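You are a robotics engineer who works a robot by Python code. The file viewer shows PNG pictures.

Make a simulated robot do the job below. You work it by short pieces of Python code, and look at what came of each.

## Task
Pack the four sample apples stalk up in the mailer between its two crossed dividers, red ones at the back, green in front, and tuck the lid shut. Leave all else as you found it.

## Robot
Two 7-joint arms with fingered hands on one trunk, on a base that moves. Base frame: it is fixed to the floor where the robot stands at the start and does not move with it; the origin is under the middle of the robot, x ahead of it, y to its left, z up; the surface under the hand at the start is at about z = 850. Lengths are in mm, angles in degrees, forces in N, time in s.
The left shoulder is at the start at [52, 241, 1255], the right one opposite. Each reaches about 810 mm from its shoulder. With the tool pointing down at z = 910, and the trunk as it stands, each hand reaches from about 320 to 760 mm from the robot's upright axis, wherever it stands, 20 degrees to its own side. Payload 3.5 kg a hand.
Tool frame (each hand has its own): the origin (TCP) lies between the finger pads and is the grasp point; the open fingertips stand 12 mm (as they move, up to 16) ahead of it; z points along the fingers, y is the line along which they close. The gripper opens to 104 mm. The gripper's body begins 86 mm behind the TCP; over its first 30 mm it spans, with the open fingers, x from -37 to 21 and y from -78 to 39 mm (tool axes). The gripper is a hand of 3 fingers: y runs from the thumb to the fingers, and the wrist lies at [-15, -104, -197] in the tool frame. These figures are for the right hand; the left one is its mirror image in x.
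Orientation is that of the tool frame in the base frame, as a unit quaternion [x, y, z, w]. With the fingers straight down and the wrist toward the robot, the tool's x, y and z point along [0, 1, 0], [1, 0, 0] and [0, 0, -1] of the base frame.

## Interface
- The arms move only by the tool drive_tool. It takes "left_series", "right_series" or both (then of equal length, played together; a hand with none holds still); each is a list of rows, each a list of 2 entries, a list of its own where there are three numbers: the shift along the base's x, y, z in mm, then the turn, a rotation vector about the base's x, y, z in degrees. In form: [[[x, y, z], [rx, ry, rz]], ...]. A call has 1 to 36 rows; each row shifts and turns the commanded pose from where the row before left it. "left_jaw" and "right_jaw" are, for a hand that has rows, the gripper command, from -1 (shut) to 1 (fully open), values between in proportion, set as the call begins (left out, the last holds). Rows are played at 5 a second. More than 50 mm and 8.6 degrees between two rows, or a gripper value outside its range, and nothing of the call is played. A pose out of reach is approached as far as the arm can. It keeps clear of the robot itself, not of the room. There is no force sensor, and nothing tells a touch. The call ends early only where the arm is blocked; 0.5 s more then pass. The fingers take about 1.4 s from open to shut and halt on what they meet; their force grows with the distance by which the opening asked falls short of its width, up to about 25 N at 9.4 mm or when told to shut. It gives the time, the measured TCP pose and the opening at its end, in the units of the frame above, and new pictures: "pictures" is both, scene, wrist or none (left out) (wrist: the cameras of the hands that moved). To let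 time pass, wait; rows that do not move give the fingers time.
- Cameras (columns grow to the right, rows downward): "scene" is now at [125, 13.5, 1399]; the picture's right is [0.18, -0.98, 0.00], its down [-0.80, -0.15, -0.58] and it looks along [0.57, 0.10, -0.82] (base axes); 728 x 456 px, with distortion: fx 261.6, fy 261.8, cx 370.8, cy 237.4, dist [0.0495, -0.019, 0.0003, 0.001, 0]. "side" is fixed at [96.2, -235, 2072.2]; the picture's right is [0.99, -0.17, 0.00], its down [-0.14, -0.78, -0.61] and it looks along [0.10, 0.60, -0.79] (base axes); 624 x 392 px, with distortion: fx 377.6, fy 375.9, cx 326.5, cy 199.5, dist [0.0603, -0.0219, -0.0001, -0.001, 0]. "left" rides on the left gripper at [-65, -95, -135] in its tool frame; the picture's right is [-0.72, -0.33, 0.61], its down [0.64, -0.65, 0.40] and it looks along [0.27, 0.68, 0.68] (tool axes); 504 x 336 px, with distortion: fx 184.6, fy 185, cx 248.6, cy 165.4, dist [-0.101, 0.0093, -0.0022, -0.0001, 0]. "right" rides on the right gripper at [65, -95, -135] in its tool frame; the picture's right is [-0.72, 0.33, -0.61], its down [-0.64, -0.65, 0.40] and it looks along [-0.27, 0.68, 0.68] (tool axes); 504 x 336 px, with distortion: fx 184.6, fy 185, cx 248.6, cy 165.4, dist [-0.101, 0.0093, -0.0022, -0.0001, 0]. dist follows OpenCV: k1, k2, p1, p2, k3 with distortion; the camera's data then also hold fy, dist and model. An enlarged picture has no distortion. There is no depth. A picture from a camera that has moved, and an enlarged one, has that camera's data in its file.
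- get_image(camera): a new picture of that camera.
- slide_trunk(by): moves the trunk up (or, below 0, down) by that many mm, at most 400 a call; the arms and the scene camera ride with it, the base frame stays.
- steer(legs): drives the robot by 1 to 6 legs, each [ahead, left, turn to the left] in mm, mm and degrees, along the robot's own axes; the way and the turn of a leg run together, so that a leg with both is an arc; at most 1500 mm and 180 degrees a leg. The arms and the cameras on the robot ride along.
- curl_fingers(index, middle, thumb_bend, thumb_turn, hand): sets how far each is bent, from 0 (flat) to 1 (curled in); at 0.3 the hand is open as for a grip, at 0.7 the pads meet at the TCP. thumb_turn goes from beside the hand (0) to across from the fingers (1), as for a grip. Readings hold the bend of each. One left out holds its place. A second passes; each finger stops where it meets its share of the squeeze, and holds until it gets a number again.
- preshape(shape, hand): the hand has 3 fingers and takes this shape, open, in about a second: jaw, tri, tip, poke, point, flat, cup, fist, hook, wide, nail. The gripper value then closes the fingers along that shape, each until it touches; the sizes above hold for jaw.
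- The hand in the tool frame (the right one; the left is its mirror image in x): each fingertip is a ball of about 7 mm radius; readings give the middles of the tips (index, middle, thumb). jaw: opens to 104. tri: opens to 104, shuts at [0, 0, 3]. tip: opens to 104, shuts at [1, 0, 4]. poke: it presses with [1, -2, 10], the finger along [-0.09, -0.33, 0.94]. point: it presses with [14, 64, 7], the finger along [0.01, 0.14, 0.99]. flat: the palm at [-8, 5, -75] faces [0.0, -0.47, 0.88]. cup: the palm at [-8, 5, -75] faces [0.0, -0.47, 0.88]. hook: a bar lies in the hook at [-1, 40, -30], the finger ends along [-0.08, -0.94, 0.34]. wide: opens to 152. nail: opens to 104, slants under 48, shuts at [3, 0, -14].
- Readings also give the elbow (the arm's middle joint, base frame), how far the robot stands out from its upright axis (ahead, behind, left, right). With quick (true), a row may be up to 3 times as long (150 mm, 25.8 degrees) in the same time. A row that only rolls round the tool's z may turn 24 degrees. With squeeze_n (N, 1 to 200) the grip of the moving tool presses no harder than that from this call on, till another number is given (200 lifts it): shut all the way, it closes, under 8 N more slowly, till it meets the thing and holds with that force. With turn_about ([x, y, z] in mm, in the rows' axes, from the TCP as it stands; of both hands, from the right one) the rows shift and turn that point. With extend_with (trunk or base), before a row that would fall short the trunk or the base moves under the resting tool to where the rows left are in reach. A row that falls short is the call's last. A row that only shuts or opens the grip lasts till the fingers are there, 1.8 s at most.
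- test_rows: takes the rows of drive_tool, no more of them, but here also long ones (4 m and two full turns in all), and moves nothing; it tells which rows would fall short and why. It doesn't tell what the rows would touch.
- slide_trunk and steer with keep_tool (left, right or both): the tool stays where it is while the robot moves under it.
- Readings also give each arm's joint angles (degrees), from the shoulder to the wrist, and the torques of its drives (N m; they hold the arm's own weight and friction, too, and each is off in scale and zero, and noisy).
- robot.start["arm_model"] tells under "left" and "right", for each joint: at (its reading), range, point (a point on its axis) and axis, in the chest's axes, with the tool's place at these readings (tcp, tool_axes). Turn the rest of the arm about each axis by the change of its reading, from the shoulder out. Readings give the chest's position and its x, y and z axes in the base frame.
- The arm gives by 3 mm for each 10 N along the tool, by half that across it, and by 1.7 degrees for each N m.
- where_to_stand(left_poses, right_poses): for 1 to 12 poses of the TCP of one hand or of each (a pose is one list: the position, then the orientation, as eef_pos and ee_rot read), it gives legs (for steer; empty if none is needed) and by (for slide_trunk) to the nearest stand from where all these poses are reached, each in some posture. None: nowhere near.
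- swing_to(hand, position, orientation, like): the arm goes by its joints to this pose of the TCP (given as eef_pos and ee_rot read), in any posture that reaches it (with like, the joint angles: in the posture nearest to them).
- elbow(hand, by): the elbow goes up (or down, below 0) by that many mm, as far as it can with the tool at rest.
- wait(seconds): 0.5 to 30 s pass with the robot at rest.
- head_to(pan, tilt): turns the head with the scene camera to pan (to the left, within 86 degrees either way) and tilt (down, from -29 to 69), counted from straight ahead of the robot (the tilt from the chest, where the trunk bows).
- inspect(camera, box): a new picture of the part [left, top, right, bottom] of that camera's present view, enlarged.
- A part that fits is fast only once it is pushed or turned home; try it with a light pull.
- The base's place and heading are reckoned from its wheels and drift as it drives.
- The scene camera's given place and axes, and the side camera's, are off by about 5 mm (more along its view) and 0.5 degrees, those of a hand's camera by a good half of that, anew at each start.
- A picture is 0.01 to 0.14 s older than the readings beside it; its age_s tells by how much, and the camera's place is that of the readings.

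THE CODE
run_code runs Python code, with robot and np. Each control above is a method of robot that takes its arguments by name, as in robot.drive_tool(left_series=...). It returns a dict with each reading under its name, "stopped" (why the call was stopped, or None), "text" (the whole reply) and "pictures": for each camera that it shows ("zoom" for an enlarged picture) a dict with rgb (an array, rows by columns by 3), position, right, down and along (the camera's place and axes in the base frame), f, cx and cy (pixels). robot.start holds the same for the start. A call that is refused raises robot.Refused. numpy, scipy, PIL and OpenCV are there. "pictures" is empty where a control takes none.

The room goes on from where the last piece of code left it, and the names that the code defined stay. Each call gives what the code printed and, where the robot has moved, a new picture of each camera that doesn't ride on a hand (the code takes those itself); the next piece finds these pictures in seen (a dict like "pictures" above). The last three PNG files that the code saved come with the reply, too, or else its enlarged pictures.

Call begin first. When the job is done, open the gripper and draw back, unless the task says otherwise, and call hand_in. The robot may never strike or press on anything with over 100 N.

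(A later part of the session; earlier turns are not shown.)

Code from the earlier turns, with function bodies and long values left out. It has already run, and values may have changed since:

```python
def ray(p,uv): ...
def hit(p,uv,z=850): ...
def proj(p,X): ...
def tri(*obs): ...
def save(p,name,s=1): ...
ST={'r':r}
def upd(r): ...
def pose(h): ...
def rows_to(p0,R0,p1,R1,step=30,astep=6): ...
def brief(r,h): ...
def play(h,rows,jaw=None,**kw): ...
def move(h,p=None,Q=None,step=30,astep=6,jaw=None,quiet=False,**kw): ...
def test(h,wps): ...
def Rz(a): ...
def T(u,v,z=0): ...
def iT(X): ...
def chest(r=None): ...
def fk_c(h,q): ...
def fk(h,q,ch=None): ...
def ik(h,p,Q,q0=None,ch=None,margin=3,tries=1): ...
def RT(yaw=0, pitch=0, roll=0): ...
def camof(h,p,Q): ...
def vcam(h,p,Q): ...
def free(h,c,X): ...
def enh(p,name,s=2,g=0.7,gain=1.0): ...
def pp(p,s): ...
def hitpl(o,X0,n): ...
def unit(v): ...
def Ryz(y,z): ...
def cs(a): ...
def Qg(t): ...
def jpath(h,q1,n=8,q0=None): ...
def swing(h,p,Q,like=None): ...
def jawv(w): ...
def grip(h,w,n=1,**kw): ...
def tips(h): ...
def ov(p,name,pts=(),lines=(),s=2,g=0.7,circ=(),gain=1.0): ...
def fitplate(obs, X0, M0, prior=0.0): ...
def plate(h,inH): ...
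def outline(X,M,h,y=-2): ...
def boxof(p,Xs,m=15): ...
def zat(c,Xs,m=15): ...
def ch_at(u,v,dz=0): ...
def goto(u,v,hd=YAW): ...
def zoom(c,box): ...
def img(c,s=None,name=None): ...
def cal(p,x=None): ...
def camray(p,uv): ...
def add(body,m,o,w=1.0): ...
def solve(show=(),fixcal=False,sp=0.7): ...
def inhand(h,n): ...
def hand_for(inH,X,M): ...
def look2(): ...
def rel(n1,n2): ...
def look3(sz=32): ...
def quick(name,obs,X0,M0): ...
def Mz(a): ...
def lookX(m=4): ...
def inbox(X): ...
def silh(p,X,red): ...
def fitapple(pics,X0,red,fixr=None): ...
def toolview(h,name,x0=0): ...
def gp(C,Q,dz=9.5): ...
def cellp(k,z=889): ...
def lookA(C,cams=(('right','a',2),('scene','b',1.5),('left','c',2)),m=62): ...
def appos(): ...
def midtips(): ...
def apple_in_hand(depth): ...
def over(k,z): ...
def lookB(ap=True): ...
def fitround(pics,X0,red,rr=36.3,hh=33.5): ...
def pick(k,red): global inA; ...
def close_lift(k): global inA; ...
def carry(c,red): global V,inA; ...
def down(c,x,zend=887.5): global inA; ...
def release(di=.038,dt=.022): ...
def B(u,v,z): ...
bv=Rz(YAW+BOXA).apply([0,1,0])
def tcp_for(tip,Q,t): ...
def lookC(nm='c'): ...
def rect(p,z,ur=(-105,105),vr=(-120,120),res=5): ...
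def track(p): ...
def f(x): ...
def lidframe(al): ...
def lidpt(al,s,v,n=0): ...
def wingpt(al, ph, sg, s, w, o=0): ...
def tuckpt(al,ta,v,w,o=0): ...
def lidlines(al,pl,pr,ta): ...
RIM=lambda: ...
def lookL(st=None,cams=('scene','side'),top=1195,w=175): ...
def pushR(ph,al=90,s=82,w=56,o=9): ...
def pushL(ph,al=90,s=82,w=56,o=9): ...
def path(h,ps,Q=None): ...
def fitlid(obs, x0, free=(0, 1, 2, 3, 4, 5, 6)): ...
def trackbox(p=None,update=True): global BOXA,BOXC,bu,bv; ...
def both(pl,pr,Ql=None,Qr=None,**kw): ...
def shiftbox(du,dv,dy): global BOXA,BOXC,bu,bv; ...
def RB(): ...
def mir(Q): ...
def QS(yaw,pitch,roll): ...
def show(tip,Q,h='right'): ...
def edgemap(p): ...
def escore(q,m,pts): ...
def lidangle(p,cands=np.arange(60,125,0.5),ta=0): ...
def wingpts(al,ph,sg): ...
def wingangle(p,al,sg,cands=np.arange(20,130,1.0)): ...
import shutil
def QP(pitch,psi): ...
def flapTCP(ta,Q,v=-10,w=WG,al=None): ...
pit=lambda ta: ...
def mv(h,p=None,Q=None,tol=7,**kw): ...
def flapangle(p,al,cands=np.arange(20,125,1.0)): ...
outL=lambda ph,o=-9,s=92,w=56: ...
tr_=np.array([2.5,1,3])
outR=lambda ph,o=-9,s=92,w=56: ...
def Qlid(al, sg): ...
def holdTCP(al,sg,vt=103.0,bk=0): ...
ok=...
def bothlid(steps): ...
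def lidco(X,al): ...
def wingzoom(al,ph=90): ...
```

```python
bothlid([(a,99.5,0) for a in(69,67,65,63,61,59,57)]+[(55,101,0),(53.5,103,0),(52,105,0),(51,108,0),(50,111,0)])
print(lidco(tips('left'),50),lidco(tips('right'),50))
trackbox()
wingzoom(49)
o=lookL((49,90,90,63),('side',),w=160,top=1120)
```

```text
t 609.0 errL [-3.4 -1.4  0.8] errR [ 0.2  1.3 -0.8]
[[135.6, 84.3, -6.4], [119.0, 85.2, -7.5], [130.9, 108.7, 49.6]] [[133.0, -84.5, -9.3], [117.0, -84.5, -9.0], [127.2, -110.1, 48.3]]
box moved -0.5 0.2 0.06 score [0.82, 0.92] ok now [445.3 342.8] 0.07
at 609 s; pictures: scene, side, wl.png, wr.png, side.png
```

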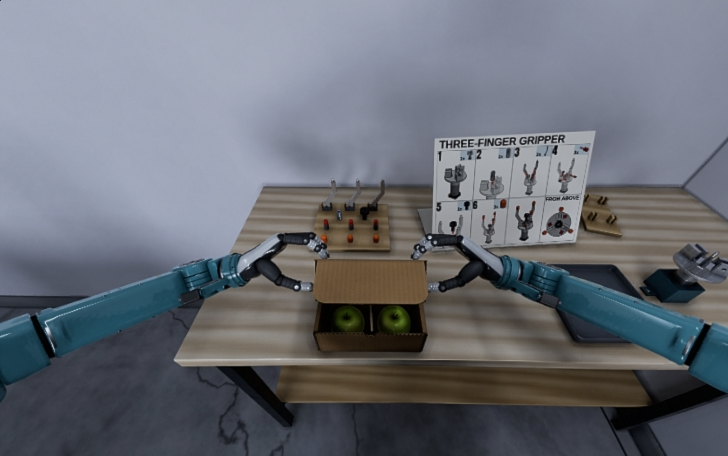

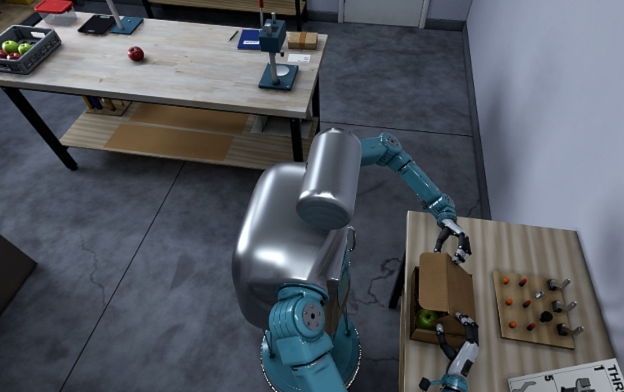

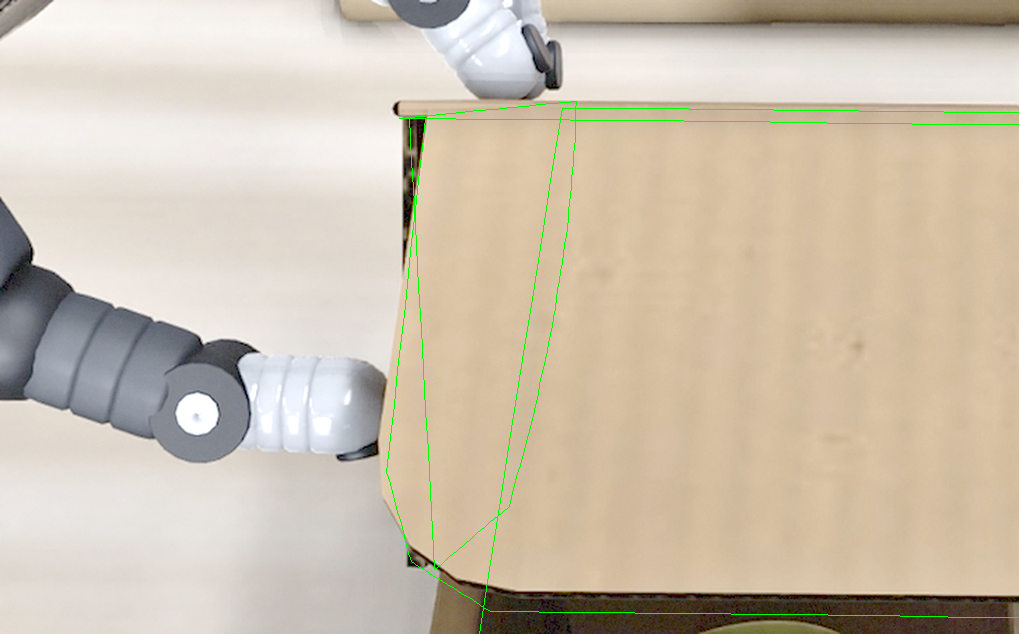

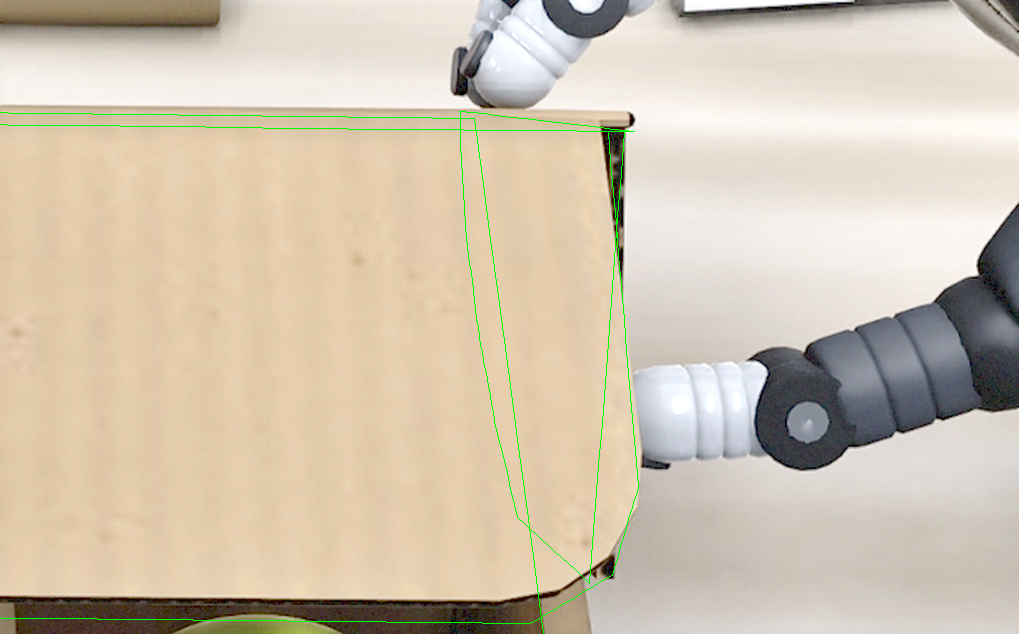

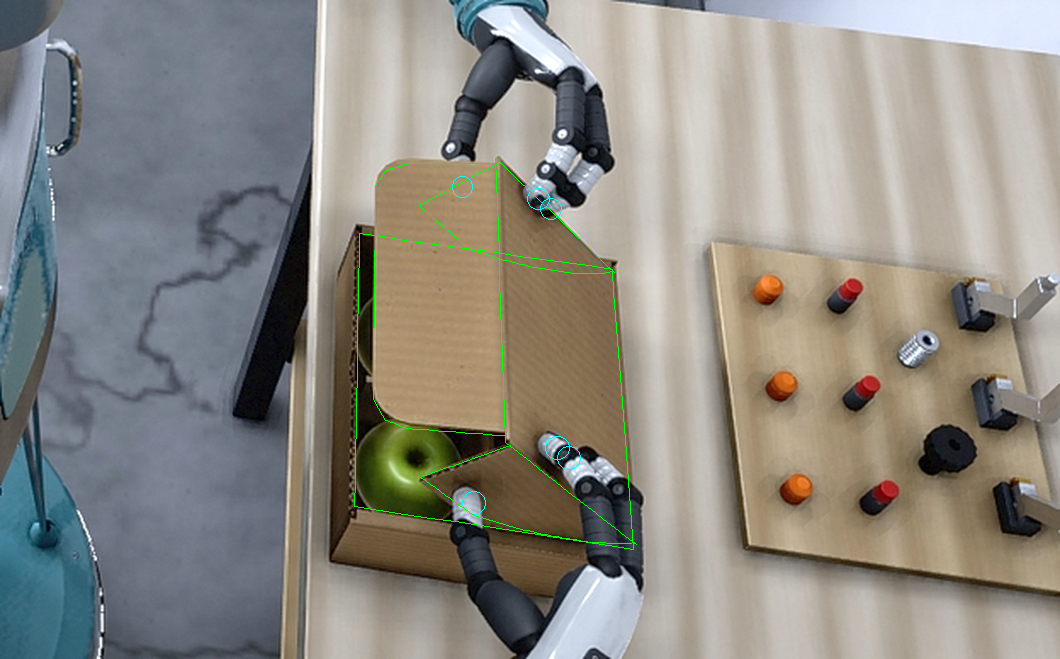

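```python
bothlid([(a,110,0) for a in np.arange(48.5,35,-1.5)])
print(lidco(tips('left'),36.5),lidco(tips('right'),36.5),ST['r']['left_bend'],ST['r']['right_bend'])
o=lookL((36,90,90,63),('scene','side','right'),w=160,top=1090)
print(lidangle(o['side'],np.arange(25,55,.5),ta=63),lidangle(o['scene'],np.arange(25,55,.5),ta=63))
```

```text
t 611.3 errL [ 1.3  1.7 -0.8] errR [ 0.2  0.7 -0.5]
[[131.6, 86.8, -9.9], [116.8, 87.1, -9.0], [127.1, 112.2, 48.2]] [[133.9, -85.6, -7.8], [117.2, -83.9, -9.2], [127.3, -109.8, 47.9]] [0.51, 0.52, 0.5, 1.0] [0.52, 0.52, 0.53, 1.0]
(np.float64(31.0), 55) (np.float64(36.5), 74)
at 611 s; pictures: scene, side, scene.png, side.png, right.png
```

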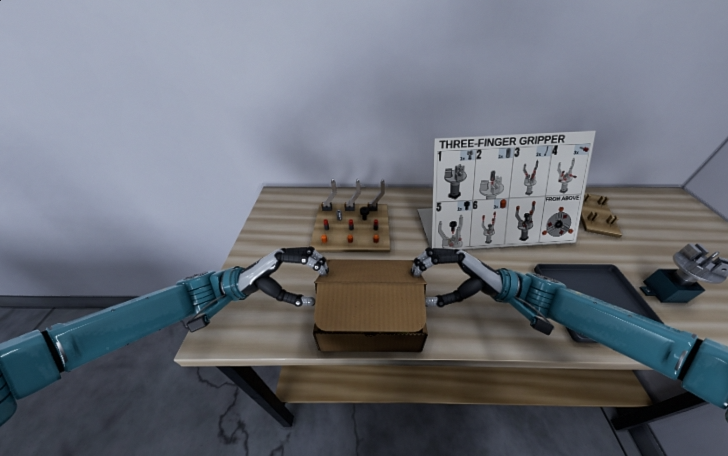

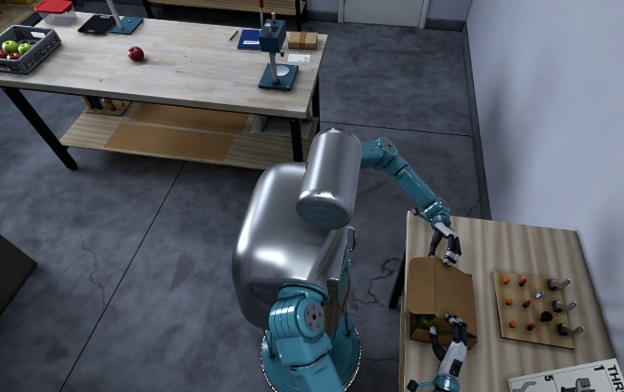

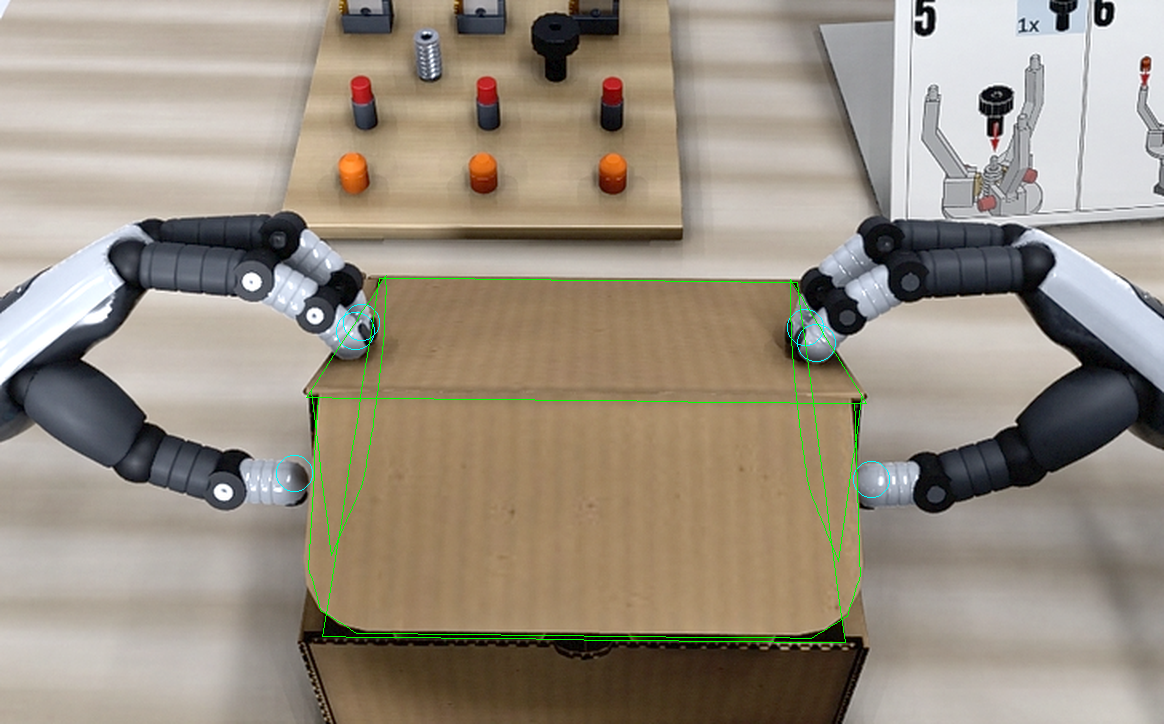

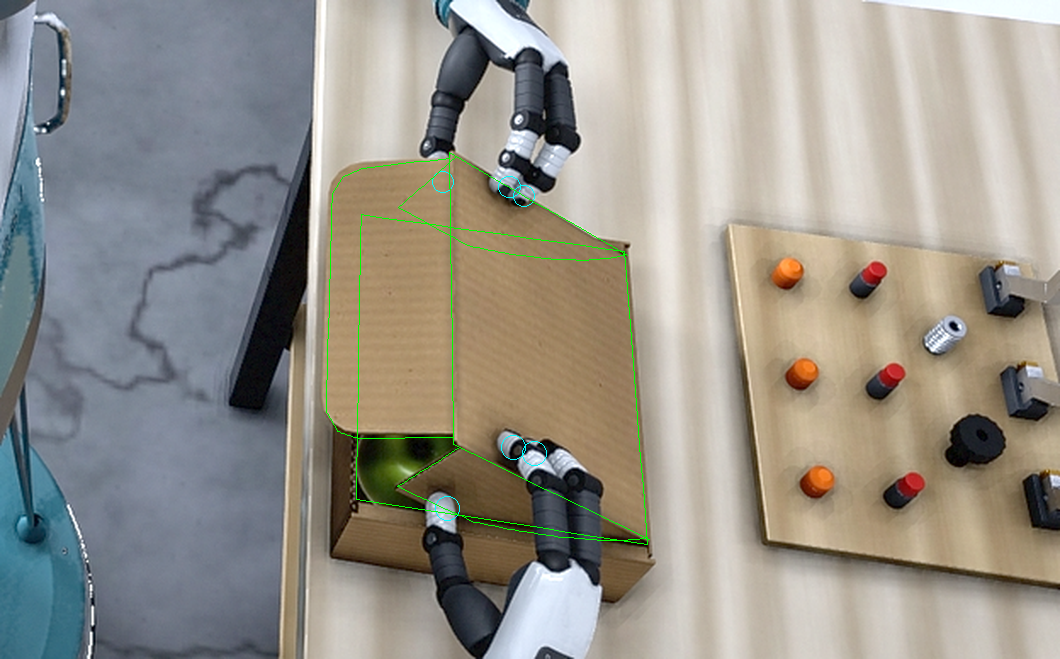

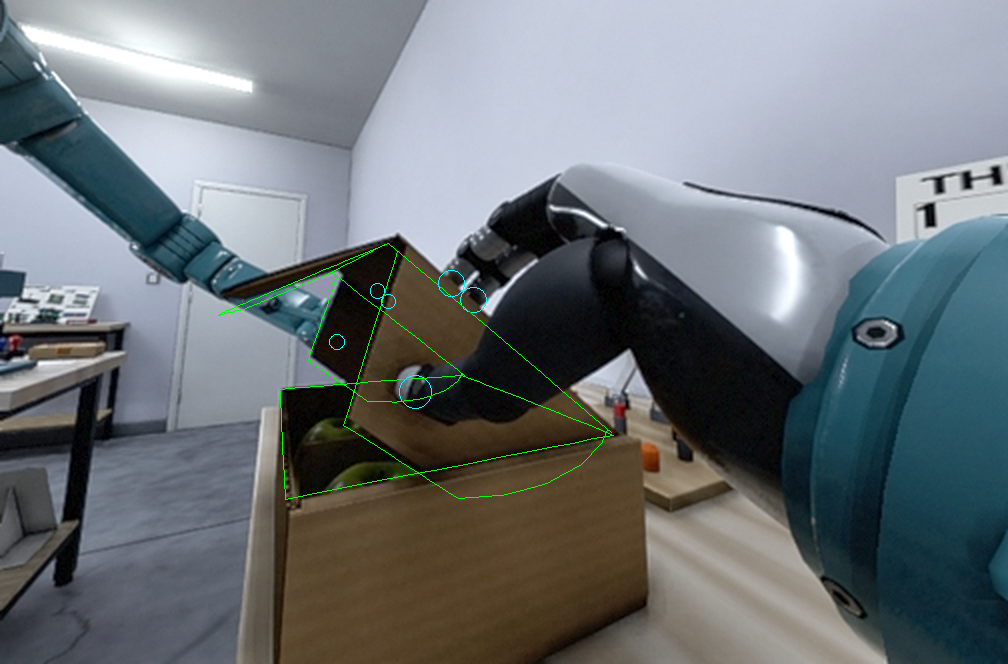

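```python
bothlid([(a,110,0) for a in np.arange(35,28.5,-1.5)])
print(lidco(tips('left'),29),lidco(tips('right'),29),ST['r']['left_bend'],ST['r']['right_bend'])
o=lookL((29,90,90,63),('scene',),w=160,top=1090);print(lidangle(o['scene'],np.arange(20,55,.5),ta=63));shutil.copy('scene.png','held.png')
upd(robot.wait(seconds=3))
bothlid([(a,110,0) for a in np.arange(32,53,3)])
o=lookL((40,90,90,63),('scene','right'),w=160,top=1090)
print(lidangle(o['scene'],np.arange(20,55,.5),ta=63),lidangle(o['right'],np.arange(20,55,.5),ta=63))
```

```text
t 612.8 errL [-0.3 -1.3  0.8] errR [-0.5  0.1  0. ]
[[134.3, 83.6, -9.4], [117.9, 83.7, -9.9], [128.7, 108.8, 47.2]] [[134.0, -85.4, -9.0], [117.0, -86.0, -8.5], [128.1, -110.6, 47.8]] [0.52, 0.52, 0.5, 1.0] [0.51, 0.52, 0.53, 1.0]
(np.float64(28.5), 88)
t 617.5 errL [-0.  -0.5 -0.3] errR [-0.8 -1.9  0.9]
(np.float64(41.0), 56) (np.float64(43.5), 87)
at 618 s; pictures: scene, side, held.png, scene.png, right.png
```

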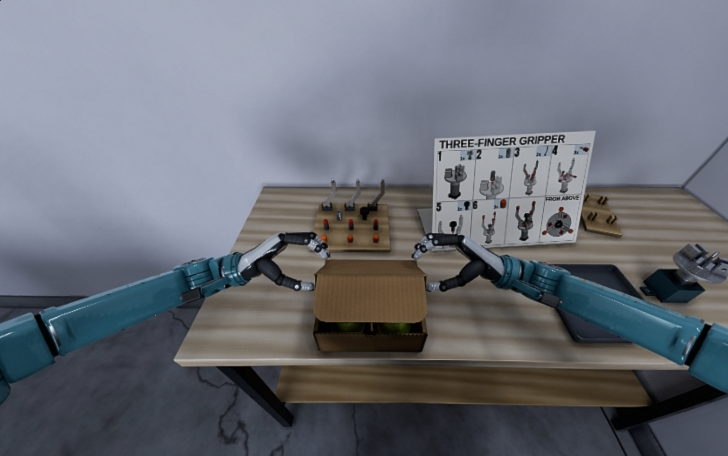

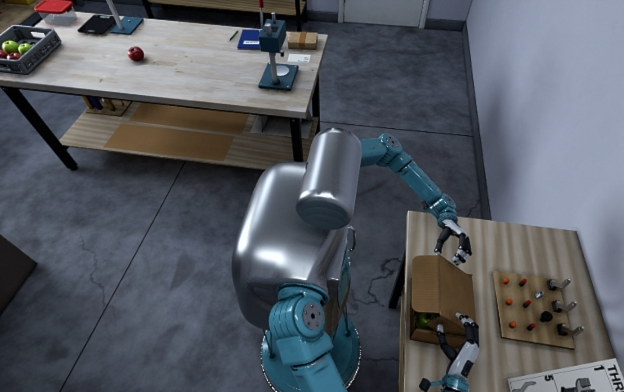

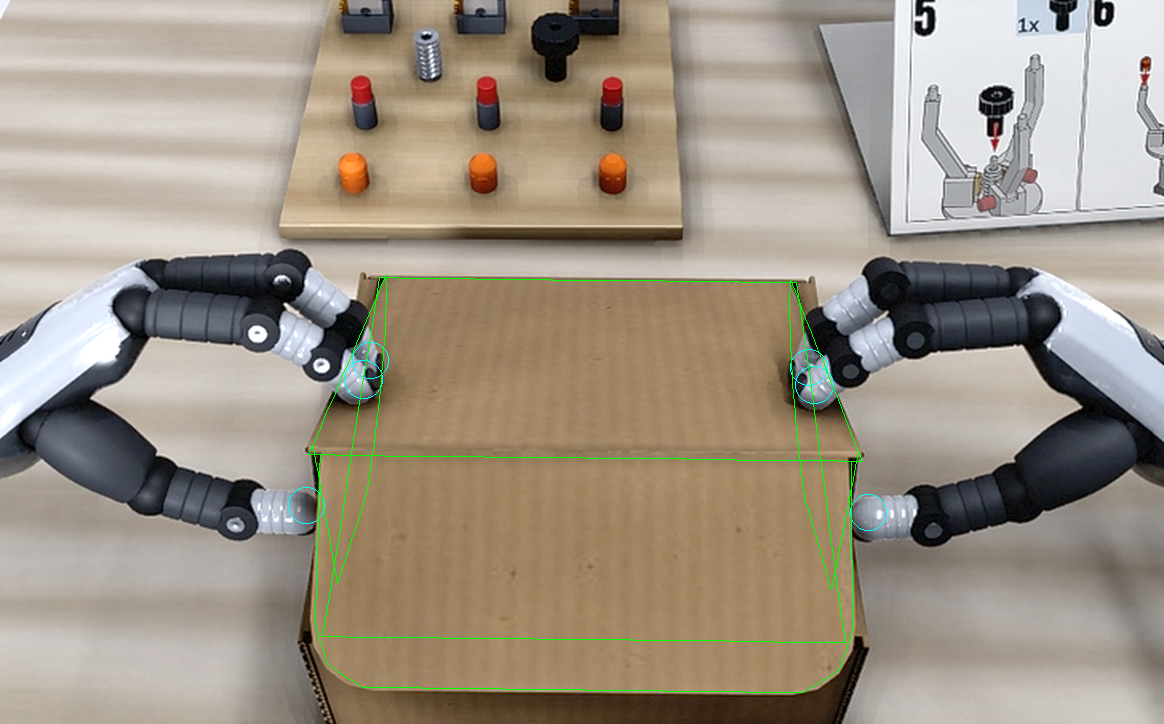

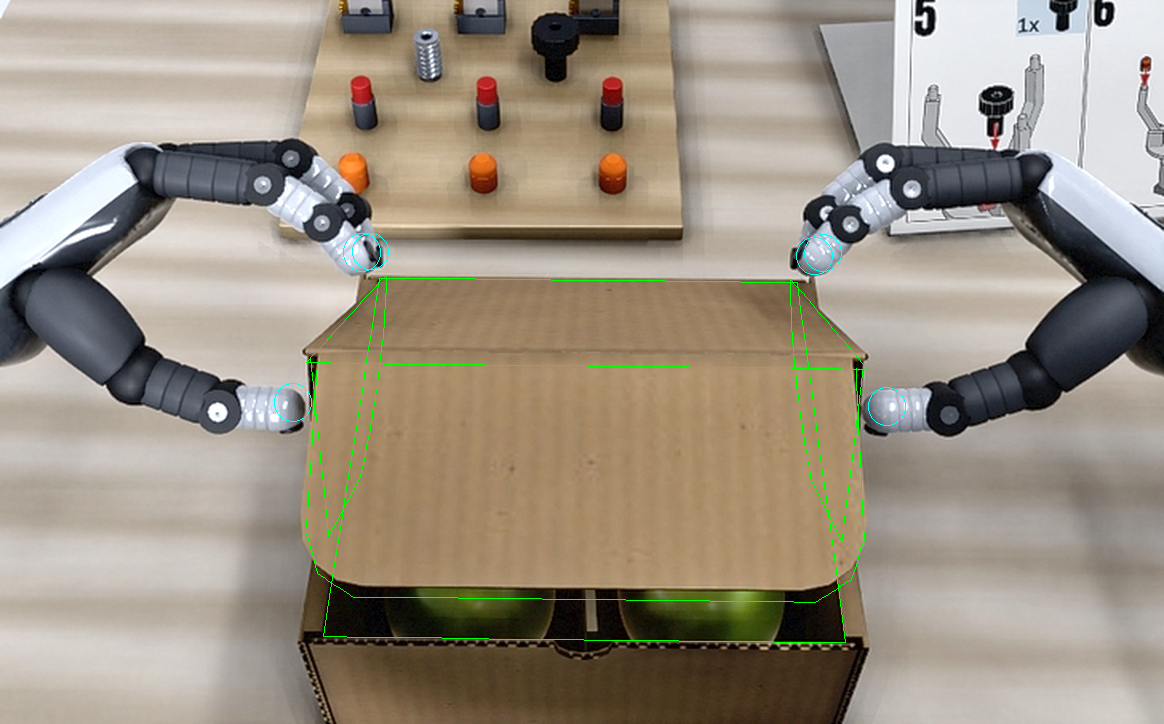

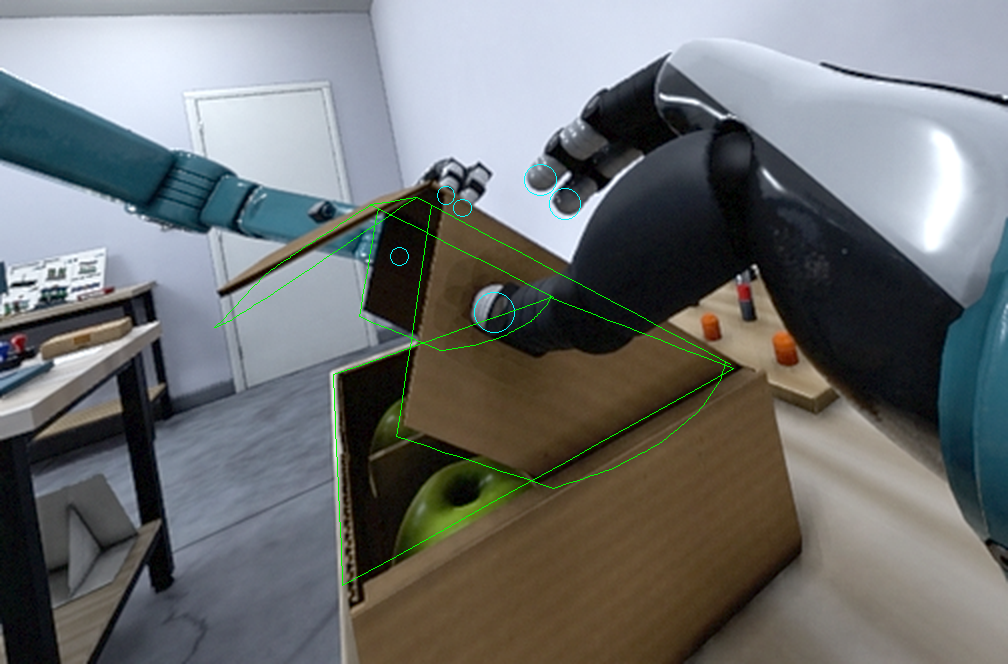

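```python
bothlid([(50,v,4) for v in(130,155,180,205)])
goto(-100,341)
trackbox()
upd(robot.preshape(shape='poke',hand='right'));grip('left',60)
Qt=QS(45,50,10)
def tuckTCP(al,ta,o=9,w=46,v=-28): return B(*tuckpt(al,ta,v,w,o))-Qt.apply(tr_)
def Qtop(al,ga=45):
    a,nn=lidframe(al);back=-RB().apply(nn);c,s=cs(ga);return Ryz(c*back-s*bv,-c*bv-s*back)
FL60=np.array([2.5,36.6,4])
def topTCP(al,n=-9,s=140,v=74): return B(*lidpt(al,s,v,n))-Qtop(al).apply(FL60)
show(B(*tuckpt(23,105,-28,46,9)),Qt)
test('right',[(B(-90,-190,1080),Qt),(tuckTCP(41,63,35),Qt),(tuckTCP(33,63),Qt),(tuckTCP(33,105),Qt),(tuckTCP(22,105),Qt),(tuckTCP(22,105,50),Qt)])
test('left',[(topTCP(45,-40,v=130),Qtop(45)),(topTCP(41),Qtop(41)),(topTCP(20),Qtop(20)),(topTCP(0),Qtop(0))])
print(inbox(pose('right')[0]),inbox(pose('left')[0]),ST['r']['right_joint angles'],ST['r']['left_joint angles'])
print('thumb at closed',inbox(topTCP(0)+Qtop(0).apply([0,-38,3])),'cam',inbox(topTCP(0)+Qtop(0).apply([-65,-95,-135])))
```

```text
t 618.9 errL [-2.   1.8 -2.2] errR [0.2 0.6 0.3]
base [-104.1  344.3    0. ] -19.3 None
box moved -1.5 -0.4 -0.06 score [0.7, 0.88] NOT USED now [445.3 342.8] 0.07
grip left 57.9 [[-5.8, 37.0, 3.8], [10.3, 36.7, 4.3], [0.2, -37.7, 2.1]] [0.47, 0.47, 0.49, 1.0]
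   [-86. -28. 962.] 7
   [-94. -39. 985.] 9
   [ -94.  -45. 1015.] 13
   [ -93.  -66. 1020.] 15
   [-136. -102. 1016.] 35
   [-149.  -96.  989.] 18
   [-247.  -98.  991.] 30
   [-229. -196. 1011.] 50
every row is in reach
right fingertips at the last pose, as now bent (base frame): [[404.0, 191.0, 962.0], [373.0, 161.0, 989.0], [372.0, 177.0, 989.0]]
left hand would fall short: row 1 (row 1: the arm is stretched; short by 7.0 mm and 1.0 degrees; another posture of the arm reaches the last pose; with extend_with the robot looks for a place from which the rows are in reach)
left fingertips at the last pose, as now bent (base frame): [[502.0, 266.0, 947.0], [518.0, 261.0, 947.0], [525.0, 315.0, 895.0]]
[-107.3 -190.  1028.4] [-108.1  201.4 1026.5] [50.9, 56.9, -72.0, 77.1, 3.6, 66.0, 108.9] [53.3, 57.7, -76.5, 76.7, 6.7, 67.2, 106.6]
thumb at closed [-52.5 127.5 895. ] cam [-117.5  265.3  952.2]
at 623 s; pictures: scene, side, 992_zoom.png
```

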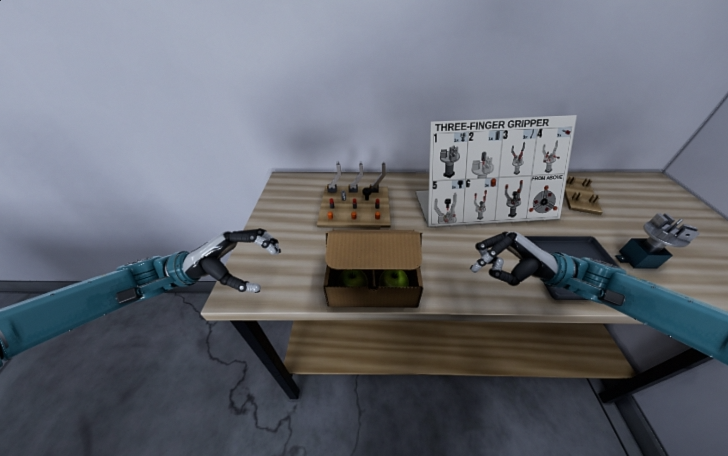

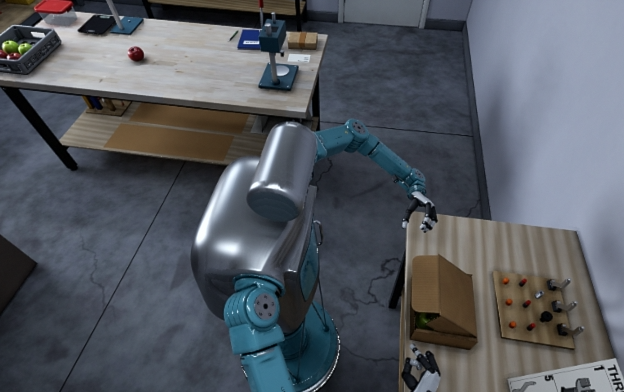

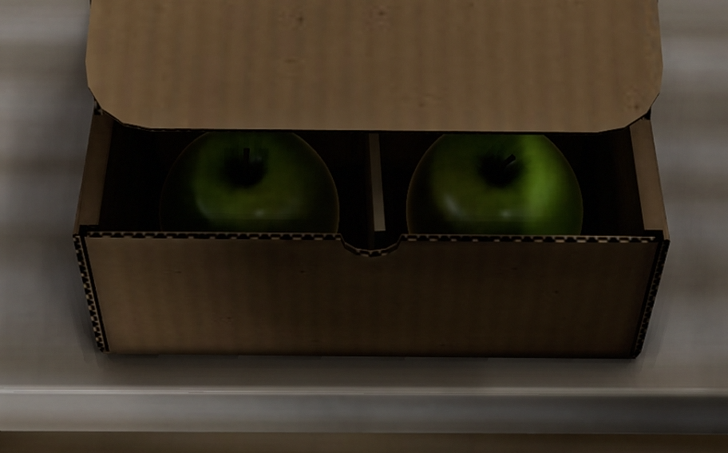

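```python
shiftbox(-1.5,-0.4,-0.06)
def Qtop2(al): return Rz(20)*Qtop(min(al,28))
def topTCP(al,n=-9,s=140,v=72): return B(*lidpt(al,s,v,n))-Qtop2(al).apply(FL60)
t=test('left',[(B(-30,190,1060),Qtop2(41)),(topTCP(41,-35),Qtop2(41)),(topTCP(41),Qtop2(41)),(topTCP(20),Qtop2(20)),(topTCP(0),Qtop2(0))])
for al in(41,20,0): print('thumb',inbox(topTCP(al)+Qtop2(al).apply([0,-38,3])),'cam',inbox(topTCP(al)+Qtop2(al).apply([-65,-95,-135])))
if 'every row' in t['text']:
    mv('left',B(-30,190,1060),Qtop2(41));mv('left',topTCP(41,-35),Qtop2(41));mv('left',topTCP(41,-13),Qtop2(41),step=8)
    mv('right',B(-90,-190,1080),Qt);mv('right',tuckTCP(41,63,35),Qt)
    print(inbox(tips('left')),inbox(tips('right')),ST['r']['right_joint angles'],ST['r']['left_joint angles'])
    o=lookL((41,90,90,63),('scene','side','left'),w=160,top=1090)
```

```text
every row is in reach
left fingertips at the last pose, as now bent (base frame): [[500.0, 262.0, 947.0], [517.0, 262.0, 947.0], [505.0, 315.0, 895.0]]
thumb [-53.1 113.1 991.9] cam [-128.9  232.3 1073. ]
thumb [-75.7 115.3 946.3] cam [-161.8  230.7 1022.3]
thumb [-70.6 121.4 895. ] cam [-178.9  228.7  952.2]
left t 624.2 pos [564.9, 368.0, 1060.4] rot [0.896, 0.102, -0.221, 0.373] w 58.0 stop None
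left t 625.3 pos [549.8, 270.3, 1036.2] rot [0.896, 0.096, -0.22, 0.373] w 58.0 stop None
left t 626.3 pos [536.1, 277.4, 1021.5] rot [0.896, 0.099, -0.223, 0.372] w 58.0 stop None
right t 628.6 pos [385.2, 26.5, 1079.3] rot [0.527, 0.739, 0.388, 0.161] w 0.0 stop None
right t 630.3 pos [428.9, 179.5, 1069.4] rot [0.524, 0.739, 0.39, 0.164] w 0.0 stop None
[[ -13.1   70.5 1044.9]
 [   0.1   75.1 1036.8]
 [ -49.5  114.9  996.6]] [[ -97.4  -28.3 1067.1]
 [-116.6  -67.6 1095.5]
 [-122.5  -52.6 1094. ]] [24.8, 40.3, -41.5, 131.8, 11.4, -29.8, 42.2] [65.6, 46.9, -78.9, 82.4, -13.1, 38.1, 105.8]
at 630 s; pictures: scene, side, scene.png, side.png, left.png
```

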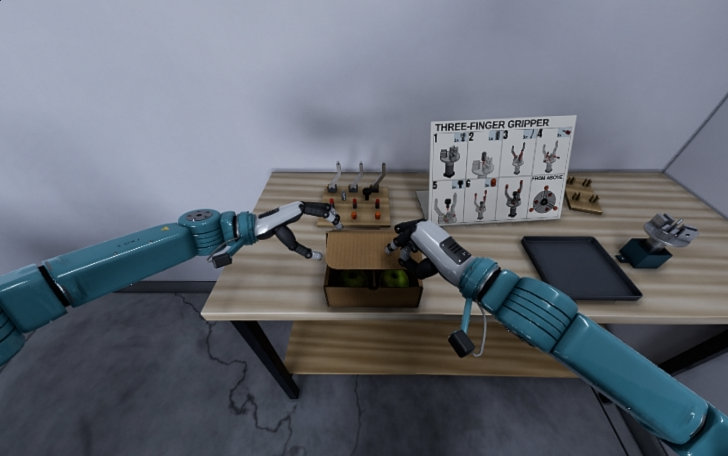

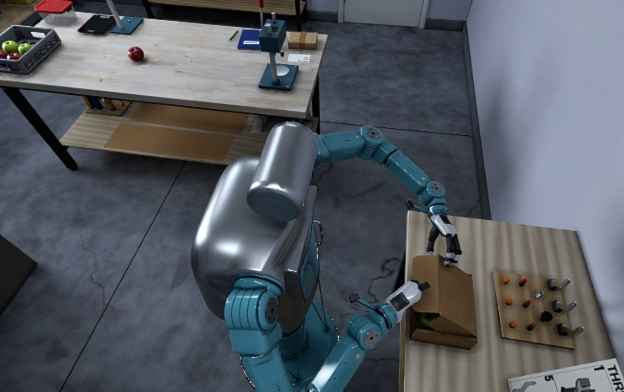

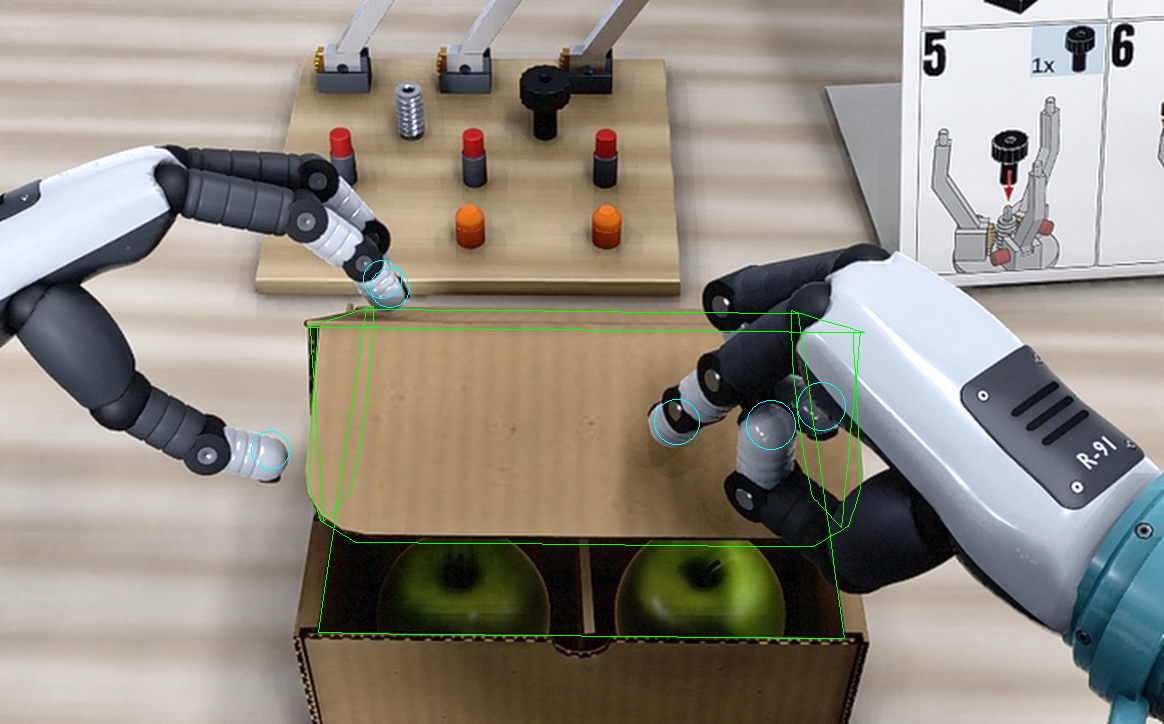

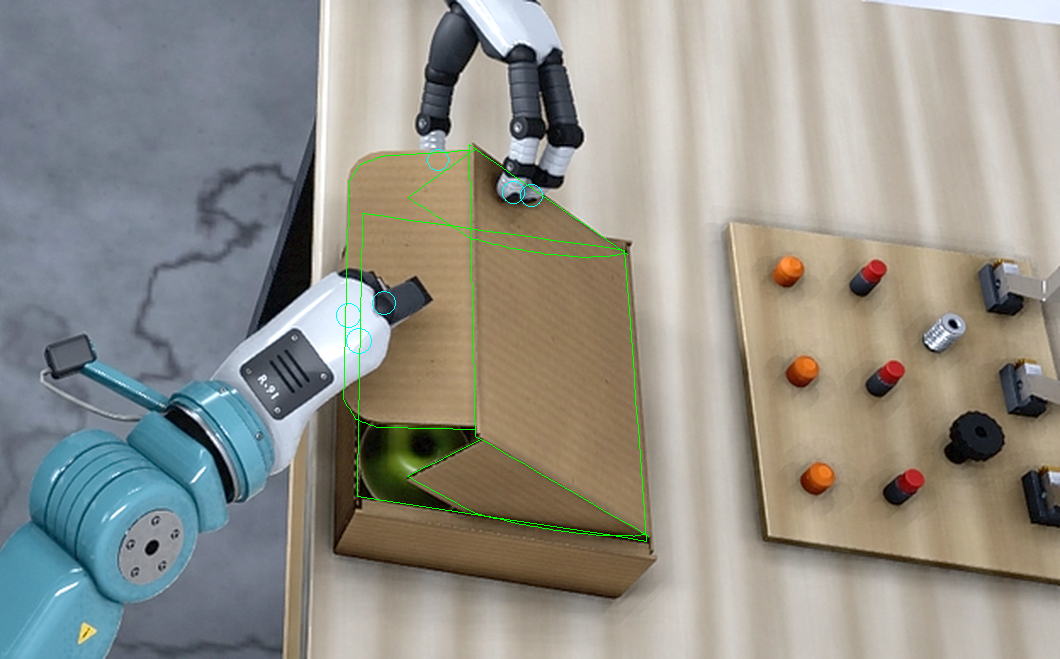

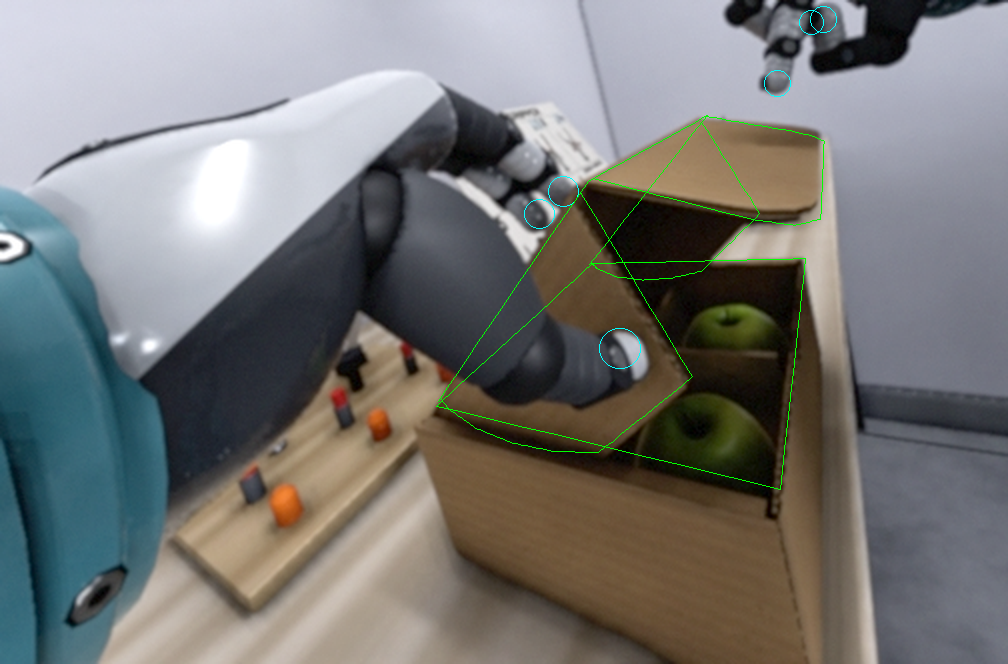

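```python
def topTCP(al,n=-9,s=140,v=78): return B(*lidpt(al,s,v,n))-Qtop2(al).apply(FL60)
def bothtuck(steps):   # (lid angle, flap angle, right offset, left n)
    return both([topTCP(a,n) for a,t,o_,n in steps],[tuckTCP(a,t,o_) for a,t,o_,n in steps],[Qtop2(a) for a,t,o_,n in steps],Qt)
bothtuck([(41,63,33,-12),(39.5,63,30,-9),(38,63,26,-9),(36,63,22,-9),(34.5,63,16,-9),(34,63,11,-9)]+[(34,t,9,-9) for t in np.arange(66,103,4)])
print(inbox(tips('left')),inbox(tips('right'))[0],tuckpt(34,102,-28,46,9))
o=lookL((34,90,90,102),('scene','side','left'),w=160,top=1090)
```

```text
t 634.6 errL [-1.8 -2.1 -0.7] errR [-1.7  0.4  1. ]
[[ -28.7   72.9 1027.4]
 [ -15.5   77.5 1019.3]
 [ -64.9  117.2  978.9]] [-84.5 -29.1 997.3] [-80.7 -28.  996.6]
at 635 s; pictures: scene, side, scene.png, side.png, left.png
```

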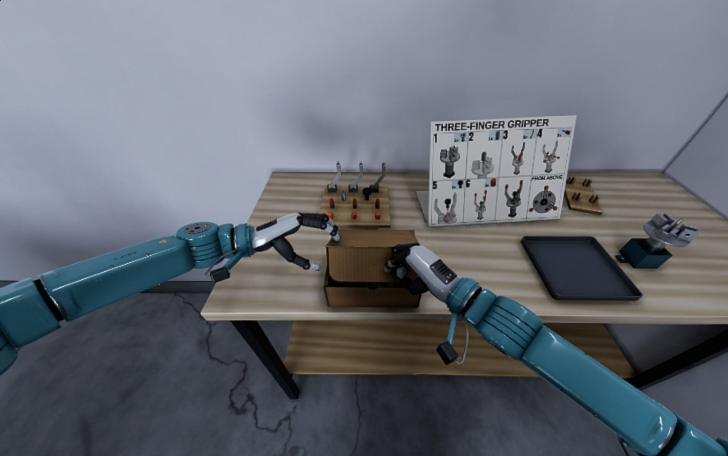

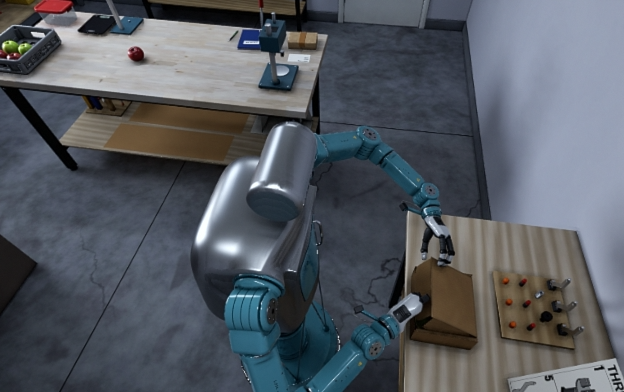

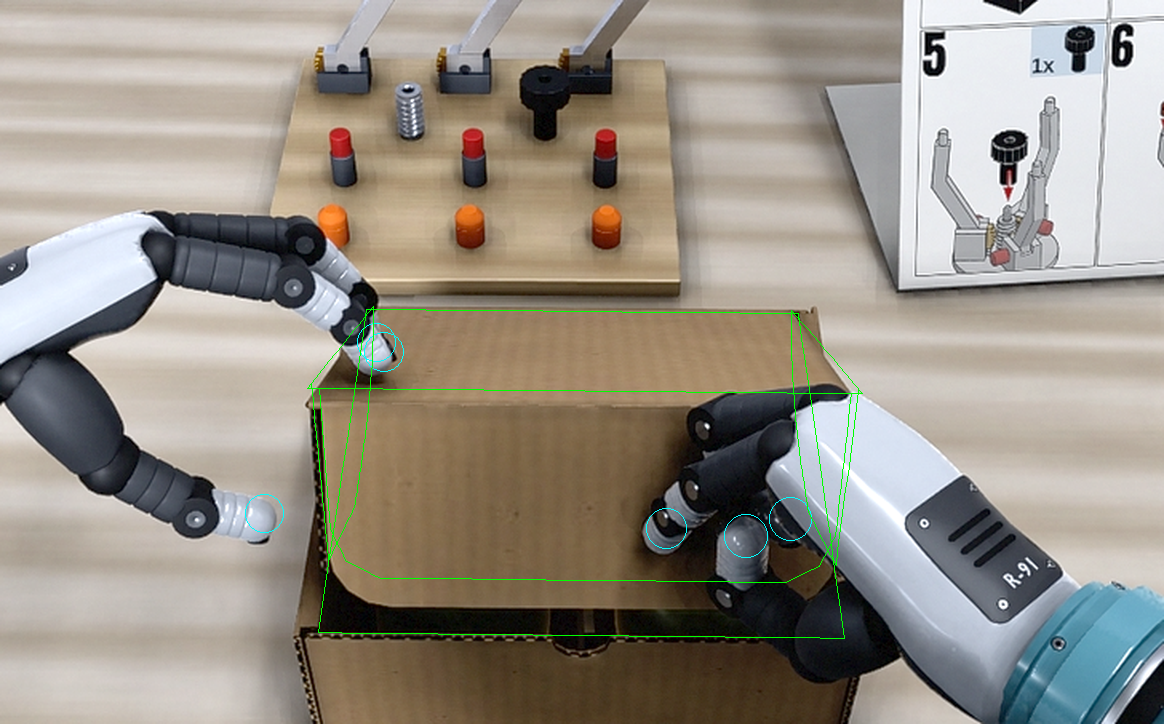

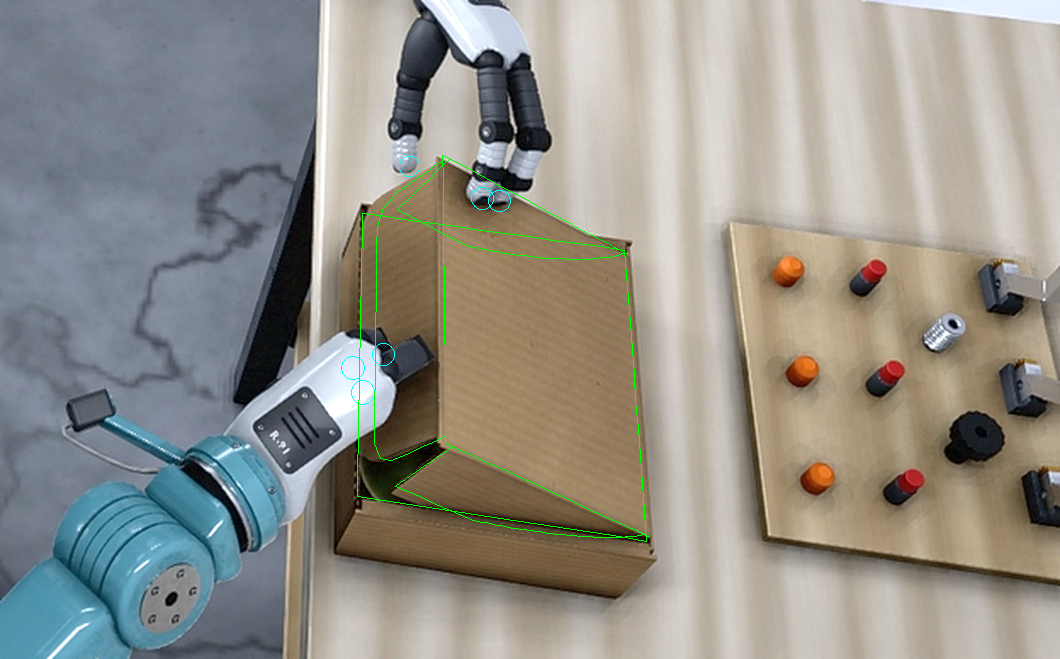

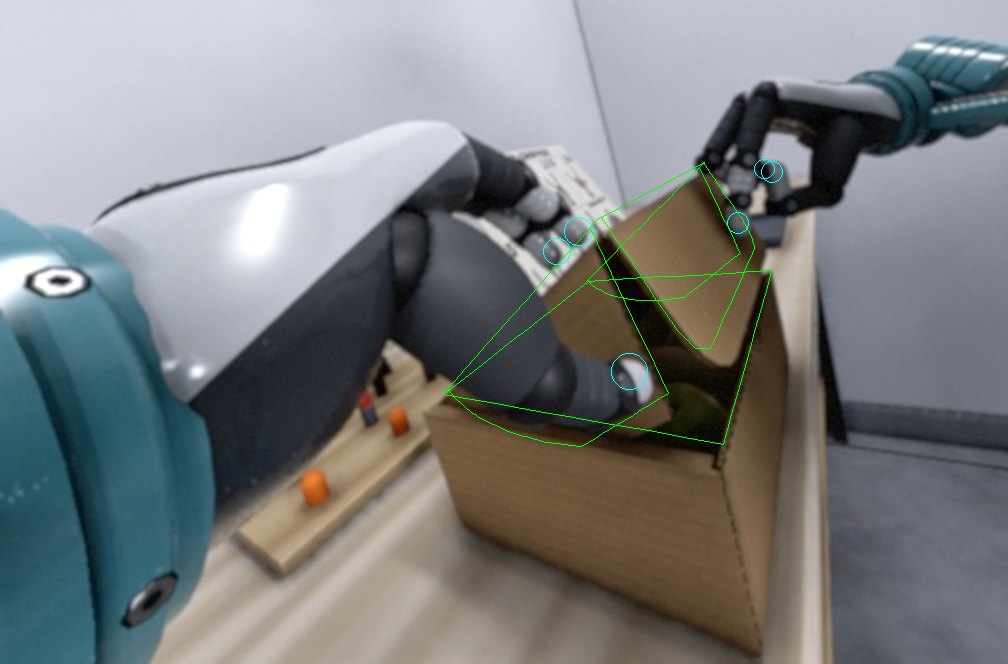

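```python
def fitflap(pics,als,tas):
    S=np.zeros((len(als),len(tas)))
    for c,p in pics.items():
        q=cal(p);m=edgemap(p)
        for i,al in enumerate(als):
            for j,ta in enumerate(tas):
                pts=[tuckpt(al,ta,v,76,1) for v in np.linspace(-5,68,14)]+[tuckpt(al,ta,92,w,1) for w in np.linspace(5,55,8)]+[lidpt(al,s,sg*98,-1) for sg in(1,-1) for s in np.linspace(100,172,5)]+[lidpt(al,176,v,0) for v in np.linspace(0,90,8)]
                S[i,j]+=escore(q,m,pts)
    i,j=np.unravel_index(S.argmax(),S.shape);return als[i],tas[j],round(S.max()),tuckpt(als[i],tas[j],0,76)
for cs_ in(('scene',),('side',),('left',),('scene','side','left')):
    print(cs_,fitflap({c:o[c] for c in cs_},np.arange(28,36,.5),np.arange(88,108,1.)))
z=zat('left',[B(u,v,zz) for u in(-110,-40) for v in(-60,105) for zz in(925,1030)],2)
ov(cal(z),'zl',lines=lidlines(31.5,90,90,97)+[RIM()],s=1.8)
z=zat('scene',[B(u,v,zz) for u in(-100,-40) for v in(-110,110) for zz in(925,1030)],2)
ov(cal(z),'zs',lines=lidlines(31.5,90,90,97)+[RIM()],s=1.6)
```

```text
('scene',) (np.float64(31.0), np.float64(97.0), 76, array([-90.9,   0. , 958.7]))
('side',) (np.float64(32.5), np.float64(95.0), 58, array([-92.7,   0. , 964.6]))
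('left',) (np.float64(32.0), np.float64(95.0), 66, array([-92.9,   0. , 963. ]))
('scene', 'side', 'left') (np.float64(31.0), np.float64(97.0), 174, array([-90.9,   0. , 958.7]))
at 635 s; pictures: zl.png, zs.png
```

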